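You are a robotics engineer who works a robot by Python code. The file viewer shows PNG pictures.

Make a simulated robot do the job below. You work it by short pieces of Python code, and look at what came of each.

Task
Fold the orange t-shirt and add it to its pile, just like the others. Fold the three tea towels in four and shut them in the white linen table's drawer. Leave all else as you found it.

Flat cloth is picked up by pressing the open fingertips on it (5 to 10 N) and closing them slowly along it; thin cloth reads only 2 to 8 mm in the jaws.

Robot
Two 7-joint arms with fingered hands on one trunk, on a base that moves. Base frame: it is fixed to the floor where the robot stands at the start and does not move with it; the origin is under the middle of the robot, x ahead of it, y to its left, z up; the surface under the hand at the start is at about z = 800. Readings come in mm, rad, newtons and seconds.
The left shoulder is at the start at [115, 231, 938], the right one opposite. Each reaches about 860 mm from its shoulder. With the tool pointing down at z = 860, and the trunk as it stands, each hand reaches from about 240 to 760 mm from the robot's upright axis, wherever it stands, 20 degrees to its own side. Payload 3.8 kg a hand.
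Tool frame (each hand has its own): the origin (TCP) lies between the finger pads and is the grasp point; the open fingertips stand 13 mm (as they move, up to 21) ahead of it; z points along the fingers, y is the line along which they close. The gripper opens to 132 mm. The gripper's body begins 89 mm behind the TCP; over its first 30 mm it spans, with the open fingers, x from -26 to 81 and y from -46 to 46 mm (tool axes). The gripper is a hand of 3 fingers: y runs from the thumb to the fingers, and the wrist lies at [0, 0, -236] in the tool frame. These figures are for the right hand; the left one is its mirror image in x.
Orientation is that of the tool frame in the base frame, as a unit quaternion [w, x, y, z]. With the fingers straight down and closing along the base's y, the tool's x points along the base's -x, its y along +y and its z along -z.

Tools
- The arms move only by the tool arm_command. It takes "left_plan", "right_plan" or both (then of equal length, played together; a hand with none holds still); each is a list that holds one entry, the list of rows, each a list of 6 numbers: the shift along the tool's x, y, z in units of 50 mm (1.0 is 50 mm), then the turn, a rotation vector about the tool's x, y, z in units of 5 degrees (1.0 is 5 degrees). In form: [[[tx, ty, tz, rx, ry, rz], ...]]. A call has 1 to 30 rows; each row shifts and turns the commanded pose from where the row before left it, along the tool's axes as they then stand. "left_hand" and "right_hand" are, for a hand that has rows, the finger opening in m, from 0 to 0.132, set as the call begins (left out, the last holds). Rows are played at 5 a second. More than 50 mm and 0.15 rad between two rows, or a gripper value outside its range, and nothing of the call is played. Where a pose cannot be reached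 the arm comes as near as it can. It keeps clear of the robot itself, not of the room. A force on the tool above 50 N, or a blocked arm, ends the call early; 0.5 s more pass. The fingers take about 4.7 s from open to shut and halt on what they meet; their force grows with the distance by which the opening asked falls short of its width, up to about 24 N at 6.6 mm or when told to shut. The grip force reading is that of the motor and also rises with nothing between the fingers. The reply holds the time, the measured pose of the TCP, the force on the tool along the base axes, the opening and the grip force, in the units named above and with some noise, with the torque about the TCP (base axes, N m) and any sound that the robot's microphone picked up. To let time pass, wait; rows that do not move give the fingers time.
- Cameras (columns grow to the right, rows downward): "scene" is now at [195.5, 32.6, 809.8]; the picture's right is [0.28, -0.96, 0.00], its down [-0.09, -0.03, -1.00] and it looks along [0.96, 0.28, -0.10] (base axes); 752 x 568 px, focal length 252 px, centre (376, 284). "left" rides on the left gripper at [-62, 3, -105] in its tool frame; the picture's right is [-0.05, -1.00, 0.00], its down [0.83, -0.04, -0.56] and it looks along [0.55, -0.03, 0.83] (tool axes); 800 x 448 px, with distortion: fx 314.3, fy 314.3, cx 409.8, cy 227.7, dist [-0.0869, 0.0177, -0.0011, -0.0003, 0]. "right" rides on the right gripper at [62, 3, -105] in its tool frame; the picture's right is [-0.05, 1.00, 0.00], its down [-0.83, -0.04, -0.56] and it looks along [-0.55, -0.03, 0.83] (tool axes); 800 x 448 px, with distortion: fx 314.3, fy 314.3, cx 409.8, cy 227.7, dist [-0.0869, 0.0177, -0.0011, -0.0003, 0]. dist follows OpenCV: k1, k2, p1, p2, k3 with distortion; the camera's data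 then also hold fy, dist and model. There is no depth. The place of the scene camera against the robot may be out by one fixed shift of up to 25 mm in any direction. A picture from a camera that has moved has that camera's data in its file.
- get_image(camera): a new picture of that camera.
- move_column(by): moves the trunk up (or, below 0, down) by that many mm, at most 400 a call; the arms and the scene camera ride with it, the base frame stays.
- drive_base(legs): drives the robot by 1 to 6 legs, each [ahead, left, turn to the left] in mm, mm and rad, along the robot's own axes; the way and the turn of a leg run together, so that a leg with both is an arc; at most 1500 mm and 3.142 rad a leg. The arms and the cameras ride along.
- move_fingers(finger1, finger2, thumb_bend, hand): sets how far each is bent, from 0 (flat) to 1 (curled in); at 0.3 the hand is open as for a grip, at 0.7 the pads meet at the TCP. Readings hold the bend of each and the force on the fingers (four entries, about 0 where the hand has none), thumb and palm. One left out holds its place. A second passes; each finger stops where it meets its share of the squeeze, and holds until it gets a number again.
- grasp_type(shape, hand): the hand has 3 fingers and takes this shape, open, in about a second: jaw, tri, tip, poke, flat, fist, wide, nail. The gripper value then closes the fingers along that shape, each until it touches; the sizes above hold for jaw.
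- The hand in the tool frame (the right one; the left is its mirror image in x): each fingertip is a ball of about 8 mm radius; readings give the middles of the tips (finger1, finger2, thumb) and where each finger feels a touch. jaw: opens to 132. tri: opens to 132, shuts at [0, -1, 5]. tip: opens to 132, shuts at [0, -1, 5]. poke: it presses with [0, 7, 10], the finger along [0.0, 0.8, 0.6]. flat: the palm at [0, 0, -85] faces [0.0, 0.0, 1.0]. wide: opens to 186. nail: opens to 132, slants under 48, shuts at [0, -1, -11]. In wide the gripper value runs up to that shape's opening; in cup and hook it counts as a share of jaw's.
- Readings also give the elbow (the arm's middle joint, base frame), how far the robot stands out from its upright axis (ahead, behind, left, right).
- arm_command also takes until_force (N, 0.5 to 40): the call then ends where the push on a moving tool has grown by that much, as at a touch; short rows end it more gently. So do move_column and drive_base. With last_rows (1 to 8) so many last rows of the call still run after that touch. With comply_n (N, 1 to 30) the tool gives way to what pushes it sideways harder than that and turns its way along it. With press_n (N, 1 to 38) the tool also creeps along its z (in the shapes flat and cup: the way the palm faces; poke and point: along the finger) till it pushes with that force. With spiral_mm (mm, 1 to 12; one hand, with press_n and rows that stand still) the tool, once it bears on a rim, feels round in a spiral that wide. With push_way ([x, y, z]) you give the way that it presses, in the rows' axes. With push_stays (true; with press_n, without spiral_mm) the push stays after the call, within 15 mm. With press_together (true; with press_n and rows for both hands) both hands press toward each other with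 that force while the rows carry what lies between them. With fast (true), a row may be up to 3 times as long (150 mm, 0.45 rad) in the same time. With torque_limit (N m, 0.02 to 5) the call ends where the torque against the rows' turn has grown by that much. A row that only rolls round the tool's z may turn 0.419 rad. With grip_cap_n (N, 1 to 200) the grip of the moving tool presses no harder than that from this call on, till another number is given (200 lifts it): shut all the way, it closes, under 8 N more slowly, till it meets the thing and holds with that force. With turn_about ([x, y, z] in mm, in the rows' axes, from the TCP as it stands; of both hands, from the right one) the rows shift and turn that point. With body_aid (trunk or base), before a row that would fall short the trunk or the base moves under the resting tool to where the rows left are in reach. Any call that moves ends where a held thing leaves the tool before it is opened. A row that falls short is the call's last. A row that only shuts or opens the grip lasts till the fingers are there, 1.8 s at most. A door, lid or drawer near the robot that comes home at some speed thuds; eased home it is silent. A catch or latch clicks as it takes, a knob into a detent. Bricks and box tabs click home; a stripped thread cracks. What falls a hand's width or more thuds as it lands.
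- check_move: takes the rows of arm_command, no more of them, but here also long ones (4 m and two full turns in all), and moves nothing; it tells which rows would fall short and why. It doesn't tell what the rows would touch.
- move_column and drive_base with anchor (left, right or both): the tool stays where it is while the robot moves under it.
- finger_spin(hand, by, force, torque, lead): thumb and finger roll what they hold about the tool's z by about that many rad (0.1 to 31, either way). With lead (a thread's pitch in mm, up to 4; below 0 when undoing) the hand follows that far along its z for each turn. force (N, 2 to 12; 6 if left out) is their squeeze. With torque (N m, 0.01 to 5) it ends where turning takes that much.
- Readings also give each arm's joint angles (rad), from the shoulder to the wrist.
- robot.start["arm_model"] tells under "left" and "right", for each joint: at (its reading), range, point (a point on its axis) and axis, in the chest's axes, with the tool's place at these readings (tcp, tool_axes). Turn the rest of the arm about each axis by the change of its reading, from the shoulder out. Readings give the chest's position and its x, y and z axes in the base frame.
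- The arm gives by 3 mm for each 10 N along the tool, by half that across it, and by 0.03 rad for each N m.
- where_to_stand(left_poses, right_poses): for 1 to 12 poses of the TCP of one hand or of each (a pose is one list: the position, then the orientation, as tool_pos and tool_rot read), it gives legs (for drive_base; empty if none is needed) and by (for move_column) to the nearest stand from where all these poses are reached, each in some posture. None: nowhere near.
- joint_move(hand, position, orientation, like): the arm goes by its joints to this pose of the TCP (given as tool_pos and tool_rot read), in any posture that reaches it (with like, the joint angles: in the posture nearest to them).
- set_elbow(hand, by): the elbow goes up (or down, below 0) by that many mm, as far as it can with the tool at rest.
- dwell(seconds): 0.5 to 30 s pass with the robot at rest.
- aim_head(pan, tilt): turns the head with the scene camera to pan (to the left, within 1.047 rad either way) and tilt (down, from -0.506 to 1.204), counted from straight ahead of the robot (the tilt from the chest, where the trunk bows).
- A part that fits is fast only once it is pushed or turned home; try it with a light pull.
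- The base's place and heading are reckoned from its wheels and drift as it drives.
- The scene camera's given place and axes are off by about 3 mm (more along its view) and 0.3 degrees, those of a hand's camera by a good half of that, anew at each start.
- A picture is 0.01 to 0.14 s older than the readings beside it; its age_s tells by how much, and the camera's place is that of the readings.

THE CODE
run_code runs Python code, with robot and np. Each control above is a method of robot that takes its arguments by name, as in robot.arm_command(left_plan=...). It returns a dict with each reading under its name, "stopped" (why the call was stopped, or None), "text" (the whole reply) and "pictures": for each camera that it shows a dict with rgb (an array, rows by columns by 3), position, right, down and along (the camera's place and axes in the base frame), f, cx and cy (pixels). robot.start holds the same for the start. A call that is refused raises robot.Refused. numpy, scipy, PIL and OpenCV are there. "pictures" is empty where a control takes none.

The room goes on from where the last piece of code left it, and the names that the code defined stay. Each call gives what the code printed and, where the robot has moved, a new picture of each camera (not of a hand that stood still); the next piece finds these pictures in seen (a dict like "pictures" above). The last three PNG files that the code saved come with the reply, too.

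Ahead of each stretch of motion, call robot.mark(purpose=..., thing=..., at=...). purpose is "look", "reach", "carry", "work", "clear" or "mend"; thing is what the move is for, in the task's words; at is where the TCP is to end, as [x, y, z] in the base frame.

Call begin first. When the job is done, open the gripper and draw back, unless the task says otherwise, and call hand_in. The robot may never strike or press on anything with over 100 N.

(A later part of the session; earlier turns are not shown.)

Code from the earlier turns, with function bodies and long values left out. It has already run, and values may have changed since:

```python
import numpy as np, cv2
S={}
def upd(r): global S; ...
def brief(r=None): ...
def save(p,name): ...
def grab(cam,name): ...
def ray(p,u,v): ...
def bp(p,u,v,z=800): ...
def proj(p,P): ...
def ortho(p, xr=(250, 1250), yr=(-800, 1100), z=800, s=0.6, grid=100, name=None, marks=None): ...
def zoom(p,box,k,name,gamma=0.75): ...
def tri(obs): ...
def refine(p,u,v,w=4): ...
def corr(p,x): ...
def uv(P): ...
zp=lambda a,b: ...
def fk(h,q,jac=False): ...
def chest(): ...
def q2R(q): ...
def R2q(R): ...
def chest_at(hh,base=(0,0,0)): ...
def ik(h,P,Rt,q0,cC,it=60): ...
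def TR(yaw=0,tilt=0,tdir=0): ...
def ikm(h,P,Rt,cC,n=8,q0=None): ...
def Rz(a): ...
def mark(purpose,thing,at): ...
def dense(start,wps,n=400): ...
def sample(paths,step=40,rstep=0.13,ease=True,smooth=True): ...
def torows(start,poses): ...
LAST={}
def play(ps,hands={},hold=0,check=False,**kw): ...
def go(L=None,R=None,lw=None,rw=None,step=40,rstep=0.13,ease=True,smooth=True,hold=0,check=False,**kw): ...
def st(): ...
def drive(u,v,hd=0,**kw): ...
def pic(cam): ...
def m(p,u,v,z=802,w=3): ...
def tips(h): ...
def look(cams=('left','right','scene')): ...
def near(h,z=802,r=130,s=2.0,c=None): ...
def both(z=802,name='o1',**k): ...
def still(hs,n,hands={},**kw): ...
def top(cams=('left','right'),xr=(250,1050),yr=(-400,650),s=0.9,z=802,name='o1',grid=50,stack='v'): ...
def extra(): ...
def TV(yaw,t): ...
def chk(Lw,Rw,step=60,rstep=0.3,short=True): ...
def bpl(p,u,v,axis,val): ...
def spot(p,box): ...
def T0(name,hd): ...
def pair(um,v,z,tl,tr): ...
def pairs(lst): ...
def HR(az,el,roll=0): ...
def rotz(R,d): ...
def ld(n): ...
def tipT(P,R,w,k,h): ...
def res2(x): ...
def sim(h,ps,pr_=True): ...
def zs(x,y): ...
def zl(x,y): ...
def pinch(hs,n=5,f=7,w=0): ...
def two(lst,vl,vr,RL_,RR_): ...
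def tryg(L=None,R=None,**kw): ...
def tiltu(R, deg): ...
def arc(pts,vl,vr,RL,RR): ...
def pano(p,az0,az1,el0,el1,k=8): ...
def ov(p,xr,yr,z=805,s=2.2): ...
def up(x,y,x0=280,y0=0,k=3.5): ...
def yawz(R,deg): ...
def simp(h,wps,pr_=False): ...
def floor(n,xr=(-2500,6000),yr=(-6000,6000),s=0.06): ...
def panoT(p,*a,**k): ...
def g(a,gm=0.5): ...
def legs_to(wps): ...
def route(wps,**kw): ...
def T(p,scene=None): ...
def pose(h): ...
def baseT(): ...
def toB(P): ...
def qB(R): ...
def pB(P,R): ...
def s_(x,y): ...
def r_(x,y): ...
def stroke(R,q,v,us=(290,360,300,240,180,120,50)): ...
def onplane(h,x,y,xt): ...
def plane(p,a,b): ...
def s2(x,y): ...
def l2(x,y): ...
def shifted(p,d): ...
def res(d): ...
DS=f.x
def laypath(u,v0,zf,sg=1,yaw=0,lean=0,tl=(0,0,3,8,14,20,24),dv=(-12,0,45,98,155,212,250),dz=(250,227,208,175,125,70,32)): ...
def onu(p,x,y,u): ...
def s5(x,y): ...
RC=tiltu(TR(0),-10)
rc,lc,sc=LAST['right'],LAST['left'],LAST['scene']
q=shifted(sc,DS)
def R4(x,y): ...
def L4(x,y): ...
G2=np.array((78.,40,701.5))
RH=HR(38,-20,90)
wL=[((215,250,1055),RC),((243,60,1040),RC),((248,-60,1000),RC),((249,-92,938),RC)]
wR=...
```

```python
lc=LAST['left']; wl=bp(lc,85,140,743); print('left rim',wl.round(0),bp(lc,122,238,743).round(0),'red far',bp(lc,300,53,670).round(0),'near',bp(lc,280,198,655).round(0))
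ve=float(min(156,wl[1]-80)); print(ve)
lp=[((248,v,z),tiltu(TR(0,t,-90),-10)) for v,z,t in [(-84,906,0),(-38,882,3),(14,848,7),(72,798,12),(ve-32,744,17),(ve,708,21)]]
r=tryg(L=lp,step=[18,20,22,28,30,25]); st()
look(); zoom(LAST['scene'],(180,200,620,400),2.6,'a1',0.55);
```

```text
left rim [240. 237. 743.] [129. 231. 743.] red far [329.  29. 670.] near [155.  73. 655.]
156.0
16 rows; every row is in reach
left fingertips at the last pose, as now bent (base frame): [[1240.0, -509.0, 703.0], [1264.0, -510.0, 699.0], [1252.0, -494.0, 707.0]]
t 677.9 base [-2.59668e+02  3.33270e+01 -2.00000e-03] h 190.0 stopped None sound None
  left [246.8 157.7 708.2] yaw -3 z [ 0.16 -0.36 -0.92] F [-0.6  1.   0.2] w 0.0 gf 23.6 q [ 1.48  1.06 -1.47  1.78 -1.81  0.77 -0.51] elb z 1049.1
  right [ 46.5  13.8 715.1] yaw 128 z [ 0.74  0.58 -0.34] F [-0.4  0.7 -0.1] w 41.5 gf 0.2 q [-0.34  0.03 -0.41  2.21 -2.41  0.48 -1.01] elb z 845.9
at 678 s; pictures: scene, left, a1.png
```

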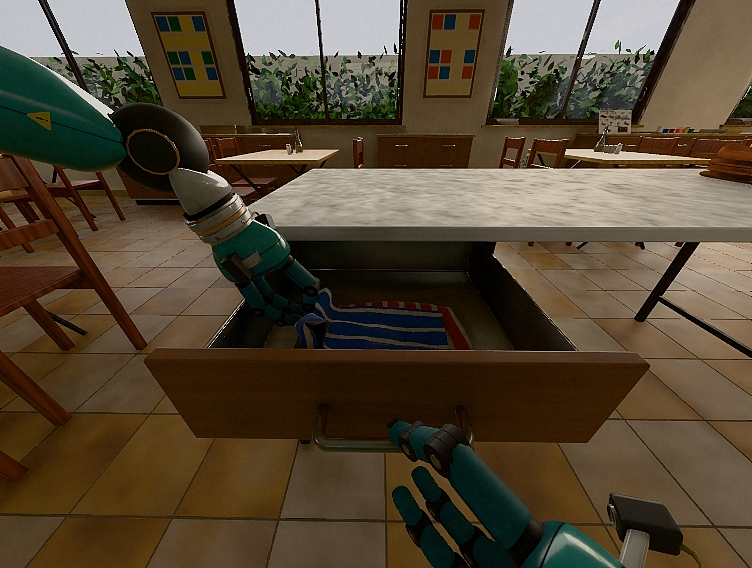

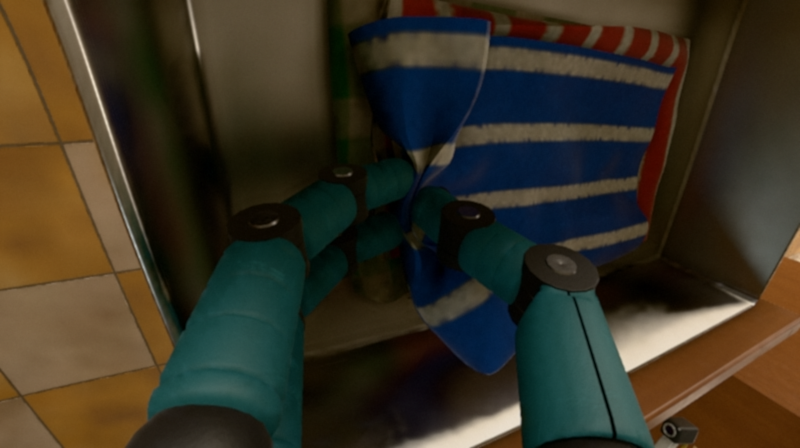

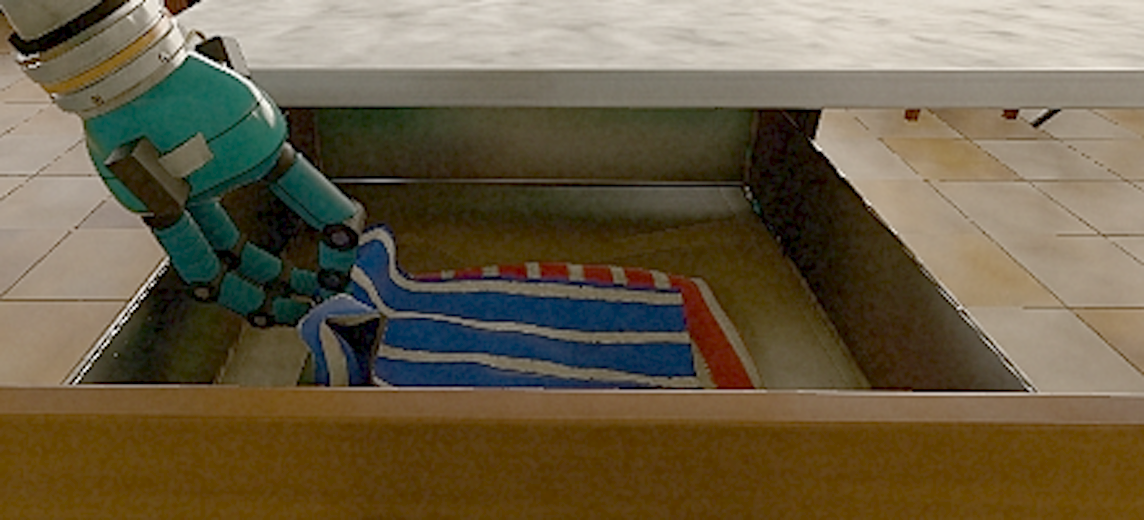

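```python
mark('clear','blue tea towel',(235,230,930))
P,R=pose('left')
go(L=[(P+[0,4,3],tiltu(TR(0,17,-90),-10))],lw=30,hold=3); st()
go(L=[(P+[0,14,9],tiltu(TR(0,8,-90),-10)),(P+[0,27,30],tiltu(TR(0,4,-90),-10)),(P+[0,45,90],RC),((235,230,930),RC)],step=[8,12,25,40]); st()
look(); zoom(LAST['scene'],(180,200,620,400),2.6,'a1',0.55);
top(('left',),xr=(80,420),yr=(-200,280),s=2,z=675,name='o1')
```

```text
t 679.0 base [-2.59668e+02  3.33270e+01 -2.00000e-03] h 190.0 stopped None sound None
  left [246.8 161.3 711.8] yaw -3 z [ 0.17 -0.29 -0.94] F [-0.4  0.7  0.4] w 30.7 gf 0.0 q [ 1.51  1.05 -1.48  1.79 -1.85  0.84 -0.45] elb z 1054.0
  right [ 46.5  13.9 715. ] yaw 128 z [ 0.74  0.58 -0.34] F [-0.4  0.6 -0.2] w 41.5 gf 0.0 q [-0.34  0.03 -0.41  2.21 -2.41  0.48 -1.01] elb z 845.9
t 681.7 base [-2.59668e+02  3.33270e+01 -2.00000e-03] h 190.0 stopped None sound None
  left [234.6 229.5 930.3] yaw 0 z [ 0.17 -0.   -0.99] F [-0.7  0.8  0.7] w 30.4 gf 0.1 q [ 1.94  1.28 -1.39  2.   -1.54  1.41 -0.41] elb z 1183.9
  right [ 46.5  13.9 715. ] yaw 128 z [ 0.74  0.58 -0.34] F [-0.4  0.6 -0.1] w 41.5 gf 0.1 q [-0.34  0.03 -0.41  2.21 -2.41  0.48 -1.01] elb z 846.0
at 682 s; pictures: scene, left, a1.png, o1.png
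```

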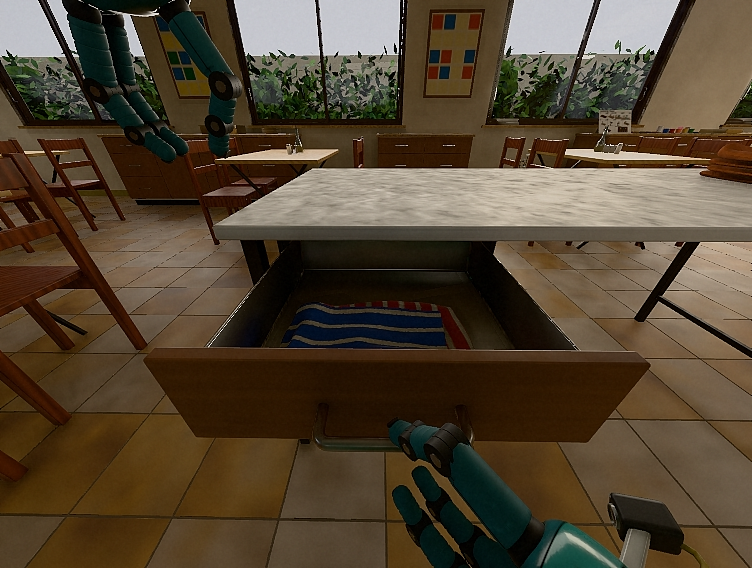

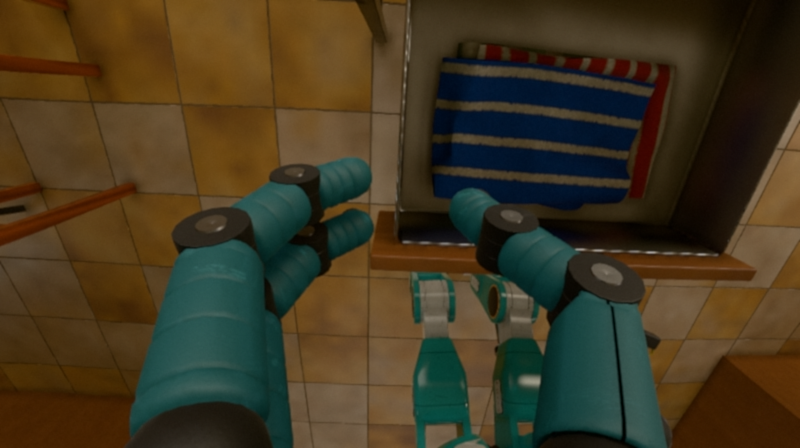

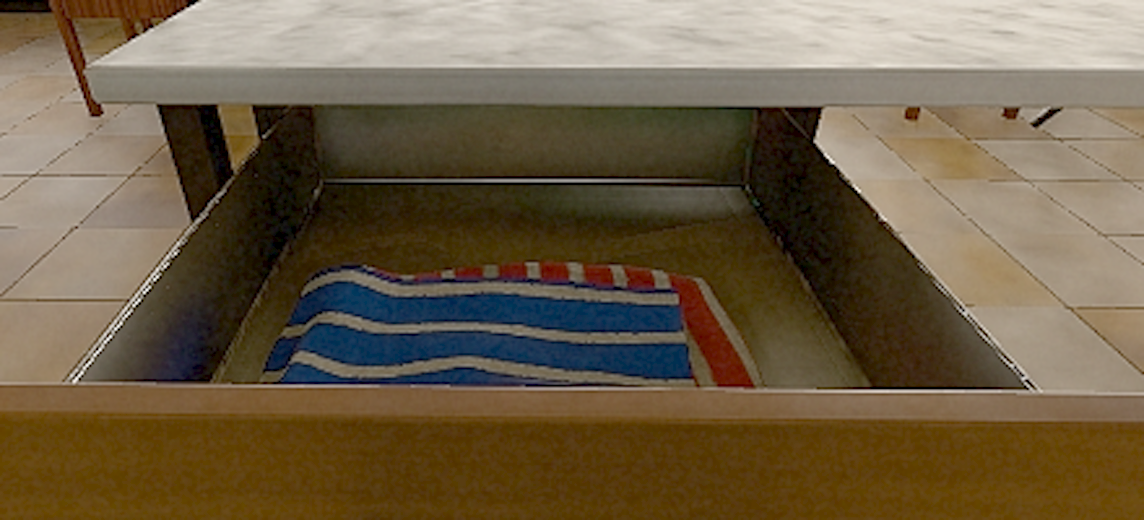

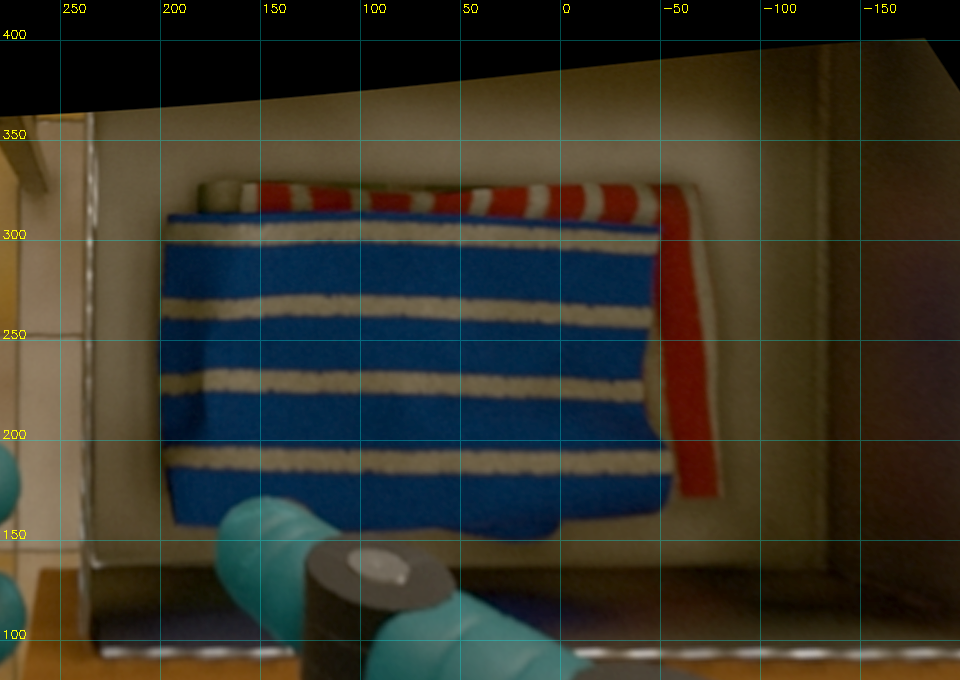

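```python
rc,lc,sc=LAST['right'],LAST['left'],LAST['scene']; q=shifted(sc,DS)
zoom(lc,(400,20,700,240),4,'a1',0.55); zoom(sc,(265,285,490,355),5.5,'a2',0.5)
nA,dA=plane(rc,(458,80),(407,204))
for z in (700,703): print(np.linalg.solve(np.array([nA,[0,0,1],[0,1,0]]),[dA,z,30]).round(1))
zoom(rc,(330,0,530,240),4,'a3',0.55);
```

```text
[ 69.1  30.  700. ]
[ 65.3  30.  703. ]
at 682 s; pictures: a1.png, a2.png, a3.png
```

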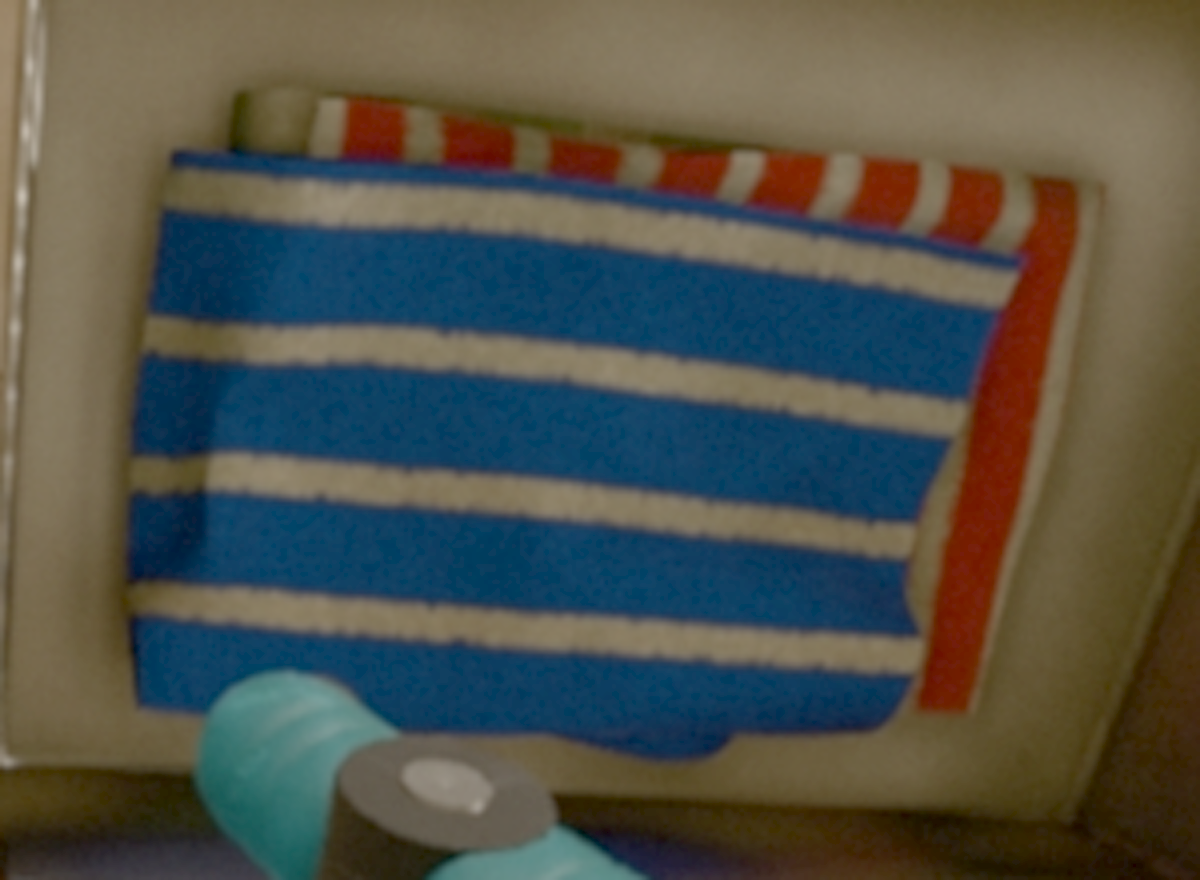

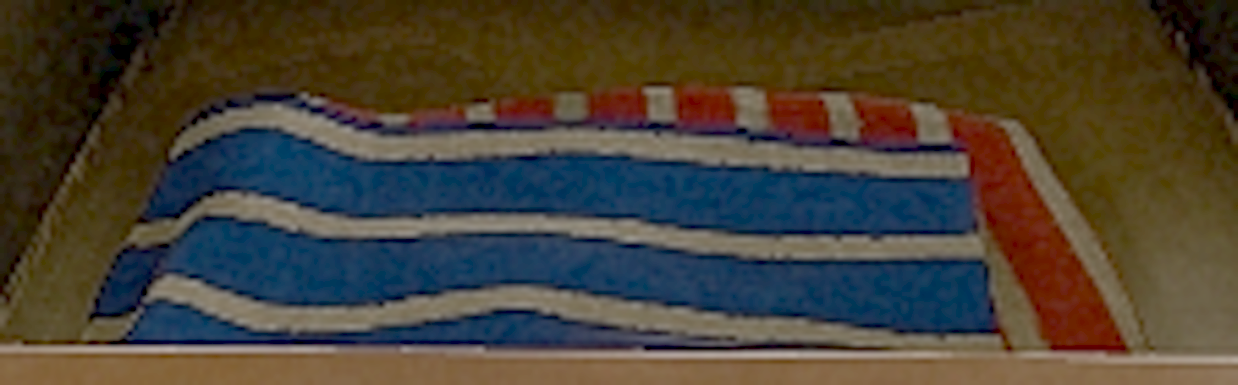

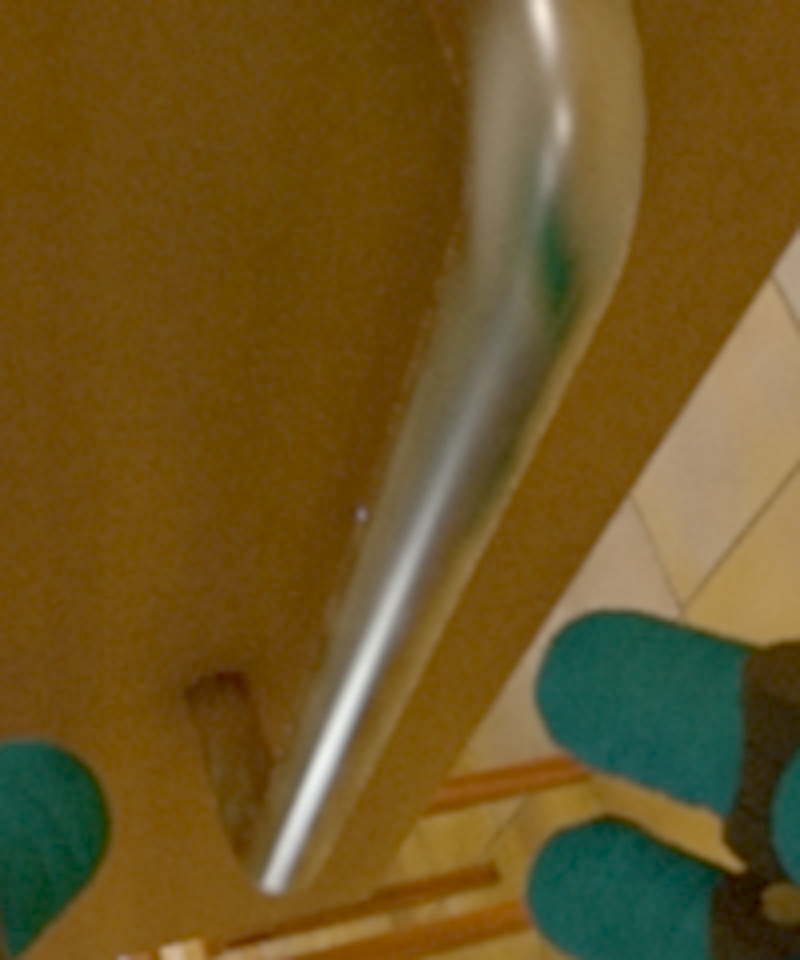

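```python
G3=np.array((69.,34,701.5)); P,R=pose('right')
r=go(R=[(G3,RH),((395,34,701.5),RH)],check=True)
if 'fall short' not in r['text']:
    mark('reach','drawer handle',G3)
    go(R=[(G3,RH)],step=12,rw=36); still(['right'],2,{'right':0}); st(); print(S['right_fingertips'],S.get('right_touch'))
    mark('work','drawer',(372,34,701))
    P,R=pose('right')
    go(R=[((335,34,701),RH)],step=20); st(); print(S['right_fingertips'],S.get('right_touch'))
```

```text
10 rows; every row is in reach
right fingertips at the last pose, as now bent (base frame): [[1090.0, -381.0, 674.0], [1106.0, -399.0, 674.0], [1084.0, -403.0, 730.0]]
t 685.2 base [-2.59668e+02  3.33270e+01 -2.00000e-03] h 190.0 stopped None sound None
  left [235.  229.5 929.8] yaw 0 z [ 0.17 -0.   -0.99] F [-0.5  0.8  0.6] w 30.4 gf 0.0 q [ 1.94  1.28 -1.39  2.   -1.54  1.41 -0.41] elb z 1183.9
  right [ 70.4  35.  701.9] yaw 128 z [ 0.74  0.58 -0.34] F [ 2.6  2.7 -0.2] w 3.5 gf 24.1 q [-0.27 -0.04 -0.4   2.12 -2.46  0.49 -1.01] elb z 831.1
[[11.6, 7.1, 4.8], [-11.7, 10.0, 4.5], [0.7, -10.3, 3.8]] [[9.5, 7.2, -0.8], [-10.0, 5.1, 5.0], [-2.1, -5.1, 3.1]]
t 688.6 base [-2.59668e+02  3.33270e+01 -2.00000e-03] h 190.0 stopped None sound None
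  left [234.9 229.6 929.8] yaw 0 z [ 0.17 -0.   -0.99] F [-0.4  0.8  0.5] w 30.4 gf 0.1 q [ 1.94  1.28 -1.39  2.   -1.54  1.41 -0.41] elb z 1183.9
  right [332.4  33.3 698.9] yaw 130 z [ 0.74  0.58 -0.34] F [-3.5  2.2 -0.2] w 0.0 gf 24.2 q [ 0.56 -0.01 -0.1   1.51 -2.44  0.58 -0.79] elb z 785.1
[[12.4, 0.8, 3.0], [-11.9, 4.5, 2.6], [-0.1, 0.1, 0.4]] [[9.5, 7.2, -0.8], [-10.0, 5.1, 5.0], [-2.1, -5.1, 3.1]]
at 689 s; pictures: scene, right
```

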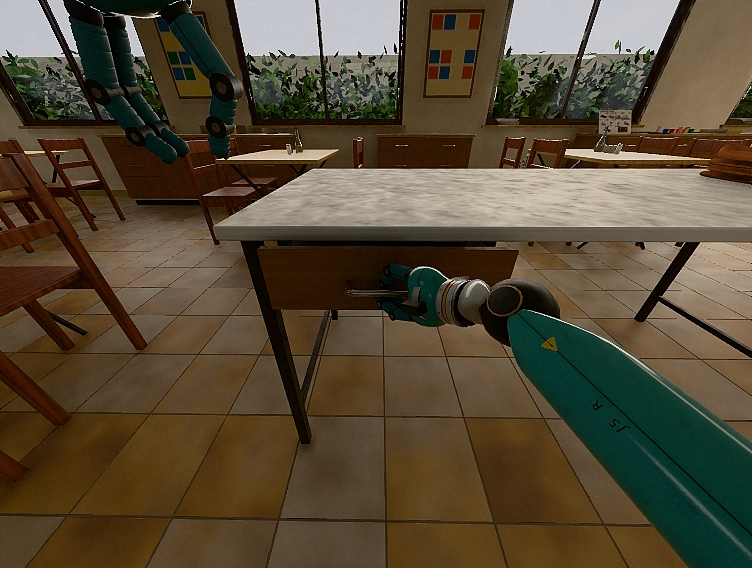

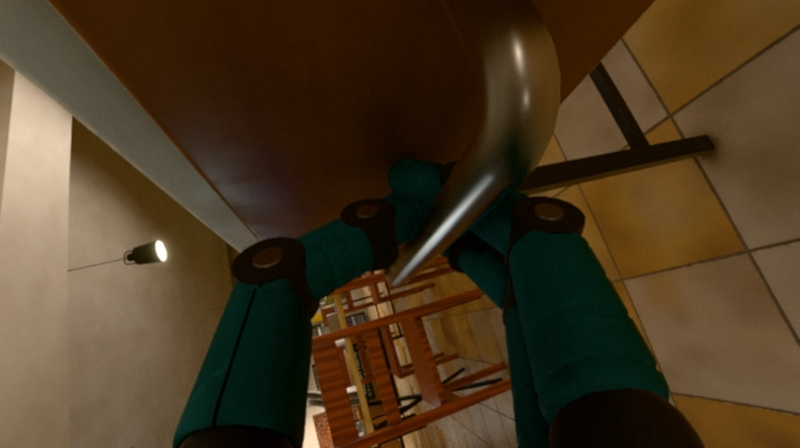

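```python
mark('work','drawer',(387,34,700))
P,R=pose('right')
go(R=[((402,P[1],700),R)],step=5,ease=False,until_force=8); st(); print(LAST['r']['text'][-300:]); print({k:v for k,v in S.items() if 'sound' in k})
```

```text
STOPPED stopped in row 13 (right hand): the force on the tool changed by as much as was asked; the commanded pose now lies on the row's line, as far along as the tool got
  off right [-16.1  -0.1  -1.6] 0.003
t 691.7 base [-2.59569e+02  3.33180e+01 -2.00000e-03] h 190.0 stopped stopped in row 13 (right hand): the force on the tool changed by as much as was asked; the commanded pose now lies on the row's line, as far along as the tool got sound None
  left [234.9 229.3 929.8] yaw 0 z [ 0.17 -0.   -0.99] F [-0.7  1.1  0.4] w 30.4 gf 0.0 q [ 1.94  1.28 -1.39  2.   -1.54  1.41 -0.41] elb z 1183.9
  right [385.9  33.2 698.4] yaw 129 z [ 0.74  0.58 -0.35] F [-1.9 -0.1  0. ] w 0.0 gf 23.5 q [ 0.73  0.04 -0.09  1.3  -2.33  0.53 -0.83] elb z 801.9
-0.9184, -0.0865, -0.3862], [0.0937, -0.9956, 0.0], [-0.3845, -0.0362, 0.9224]]
head pan, tilt: [0.002, 0.55]
heard: thud
stops so far: 1
stopped in row 13 (right hand): the force on the tool changed by as much as was asked; the commanded pose now lies on the row's line, as far along as the tool got
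{}
at 692 s; pictures: scene, right
```

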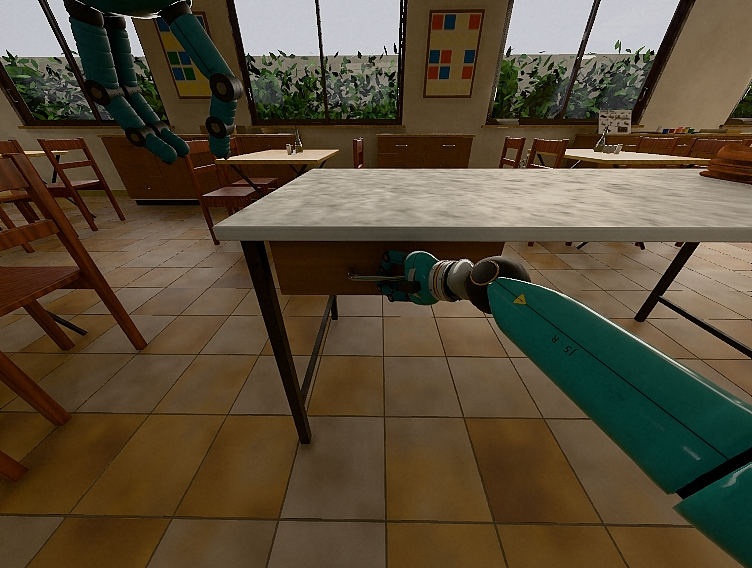

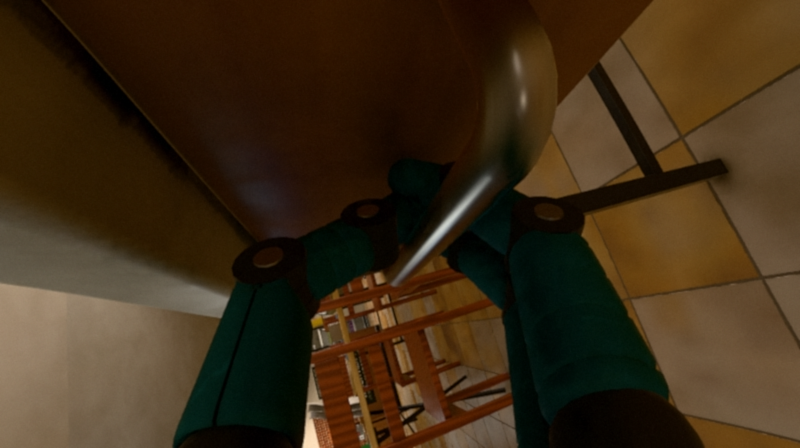

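```python
P,R=pose('right')
mark('clear','drawer handle',(215,-110,770))
go(R=[(P+[-7,-2,1],R)],rw=44,hold=6); st(); print(S['right_finger forces'],S['right_gripper_width'])
if S['right_gripper_width']>38:
    P,R=pose('right'); PL,RL=pose('left')
    wR=[(P-60*R[:,2]+[0,0,-6],R),((215,-110,770),HR(38,-24,90))]
    wL=[(PL+[-25,8,4],RL),((140,260,945),RL)]
    tryg(L=wL,R=wR,step=[16,38],lw=70); st()
look(); zoom(LAST['scene'],(226,134,546,384),3.6,'a1',0.65);
```

```text
t 693.1 base [-2.59668e+02  3.33270e+01 -2.00000e-03] h 190.0 stopped None sound None
  left [235.  229.3 929.7] yaw 0 z [ 0.17 -0.   -0.99] F [-0.6  0.9  0.6] w 30.4 gf 0.0 q [ 1.94  1.28 -1.39  2.   -1.54  1.41 -0.41] elb z 1183.9
  right [379.1  31.5 699.9] yaw 129 z [ 0.74  0.58 -0.35] F [-0.4  0.5 -0.4] w 43.2 gf 0.0 q [ 0.7   0.04 -0.09  1.33 -2.35  0.55 -0.82] elb z 799.1
[0.1, 0.0, 0.1, 0.1, 0.0, 0.0] 43.2
10 rows; every row is in reach
left fingertips at the last pose, as now bent (base frame): [[1358.0, -620.0, 942.0], [1382.0, -618.0, 938.0], [1366.0, -572.0, 941.0]]
right fingertips at the last pose, as now bent (base frame): [[1258.0, -221.0, 741.0], [1275.0, -239.0, 740.0], [1249.0, -246.0, 796.0]]
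t 695.6 base [-2.59668e+02  3.33270e+01 -2.00000e-03] h 190.0 stopped None sound None
  left [139.9 260.4 944.6] yaw 0 z [ 0.17 -0.01 -0.99] F [-0.   0.9  0.3] w 69.3 gf 0.1 q [ 1.93  1.53 -1.32  2.36 -1.49  1.42 -0.29] elb z 1199.6
  right [ 214.  -109.9  769.7] yaw 128 z [ 0.72  0.56 -0.4 ] F [-0.   0.9 -0.4] w 43.5 gf 0.1 q [ 0.19  0.22  0.04  2.15 -2.31  0.93 -0.62] elb z 786.1
at 696 s; pictures: scene, right, left, a1.png
```

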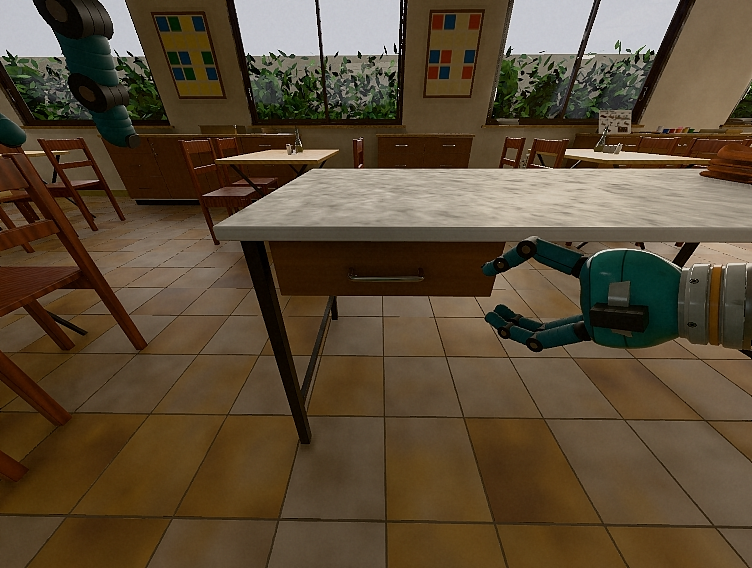

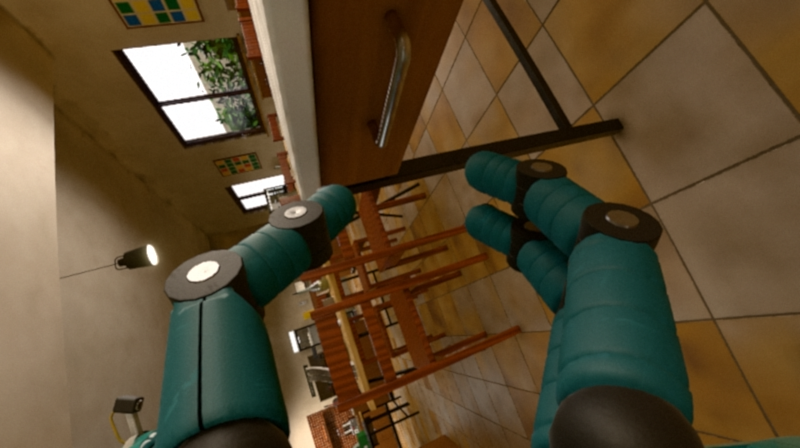

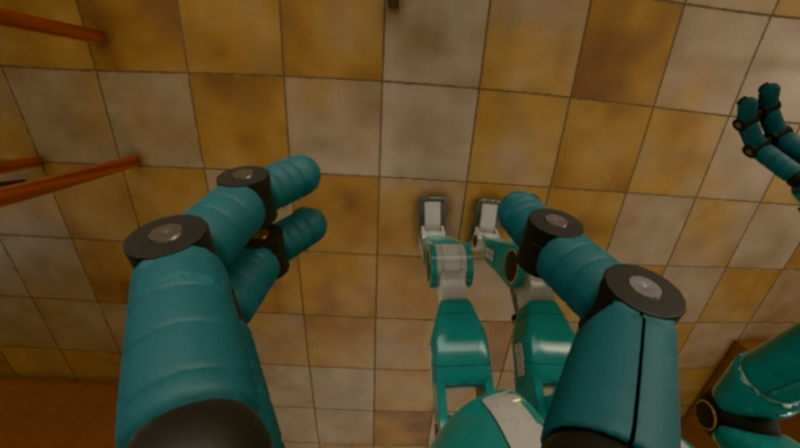

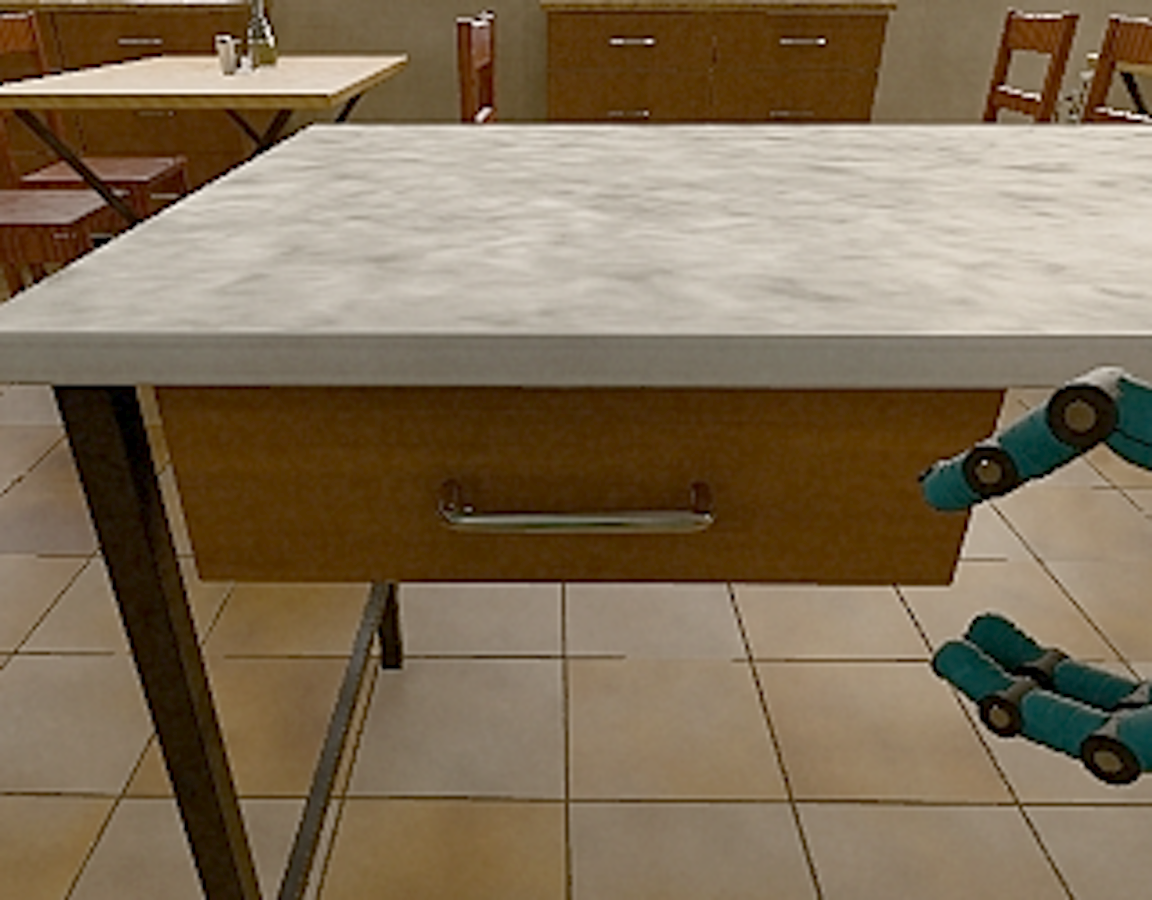

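```python
sc=LAST['scene']; q=shifted(sc,DS)
e=bp(q,376,134+333.5/3.6-.5,800); b=bp(q,376,134+582.5/3.6-.5,635); m_=bp(q,226+700/3.6-.5,134+491/3.6-.5,700)
print('now: edge',e.round(1),'front',b.round(1),'mount',m_.round(1),'front-edge',(b[0]-e[0]).round(1),(m_[0]-e[0]).round(1))
q0=dict(q); q0['position']=np.array([-62.6,-7.2,946.1])+DS
e=bp(q0,376,134+360.5/4-.5,800); b=bp(q0,376,134+633/4-.5,635); m_=bp(q0,399.1,265.6,700)
print('first: edge',e.round(1),'front',b.round(1),'mount',m_.round(1),'front-edge',(b[0]-e[0]).round(1),(m_[0]-e[0]).round(1))
zoom(sc,(632,120,752,210),8,'a1',0.7);
```

```text
now: edge [375.9  49.5 800. ] front [405.9  49.5 635. ] mount [402.9 -39.1 700. ] front-edge 30.0 27.0
first: edge [369.7  14.6 800. ] front [402.8  14.6 635. ] mount [403.3 -33.  700. ] front-edge 33.1 33.6
at 696 s; pictures: a1.png
```

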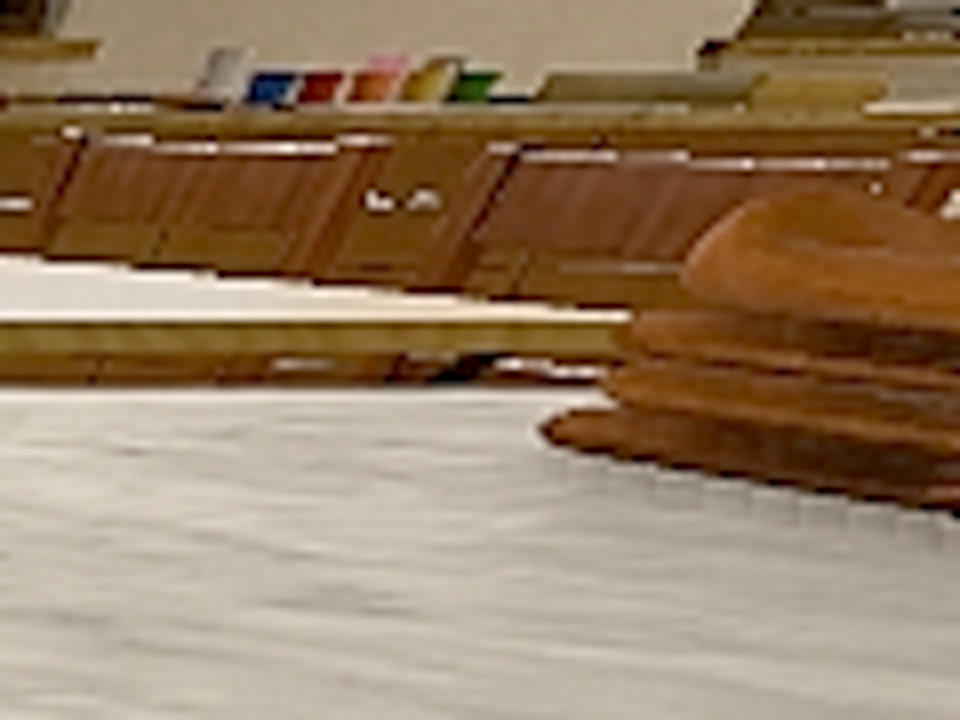

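Request:
hand_in()

```text
Handed in.
```

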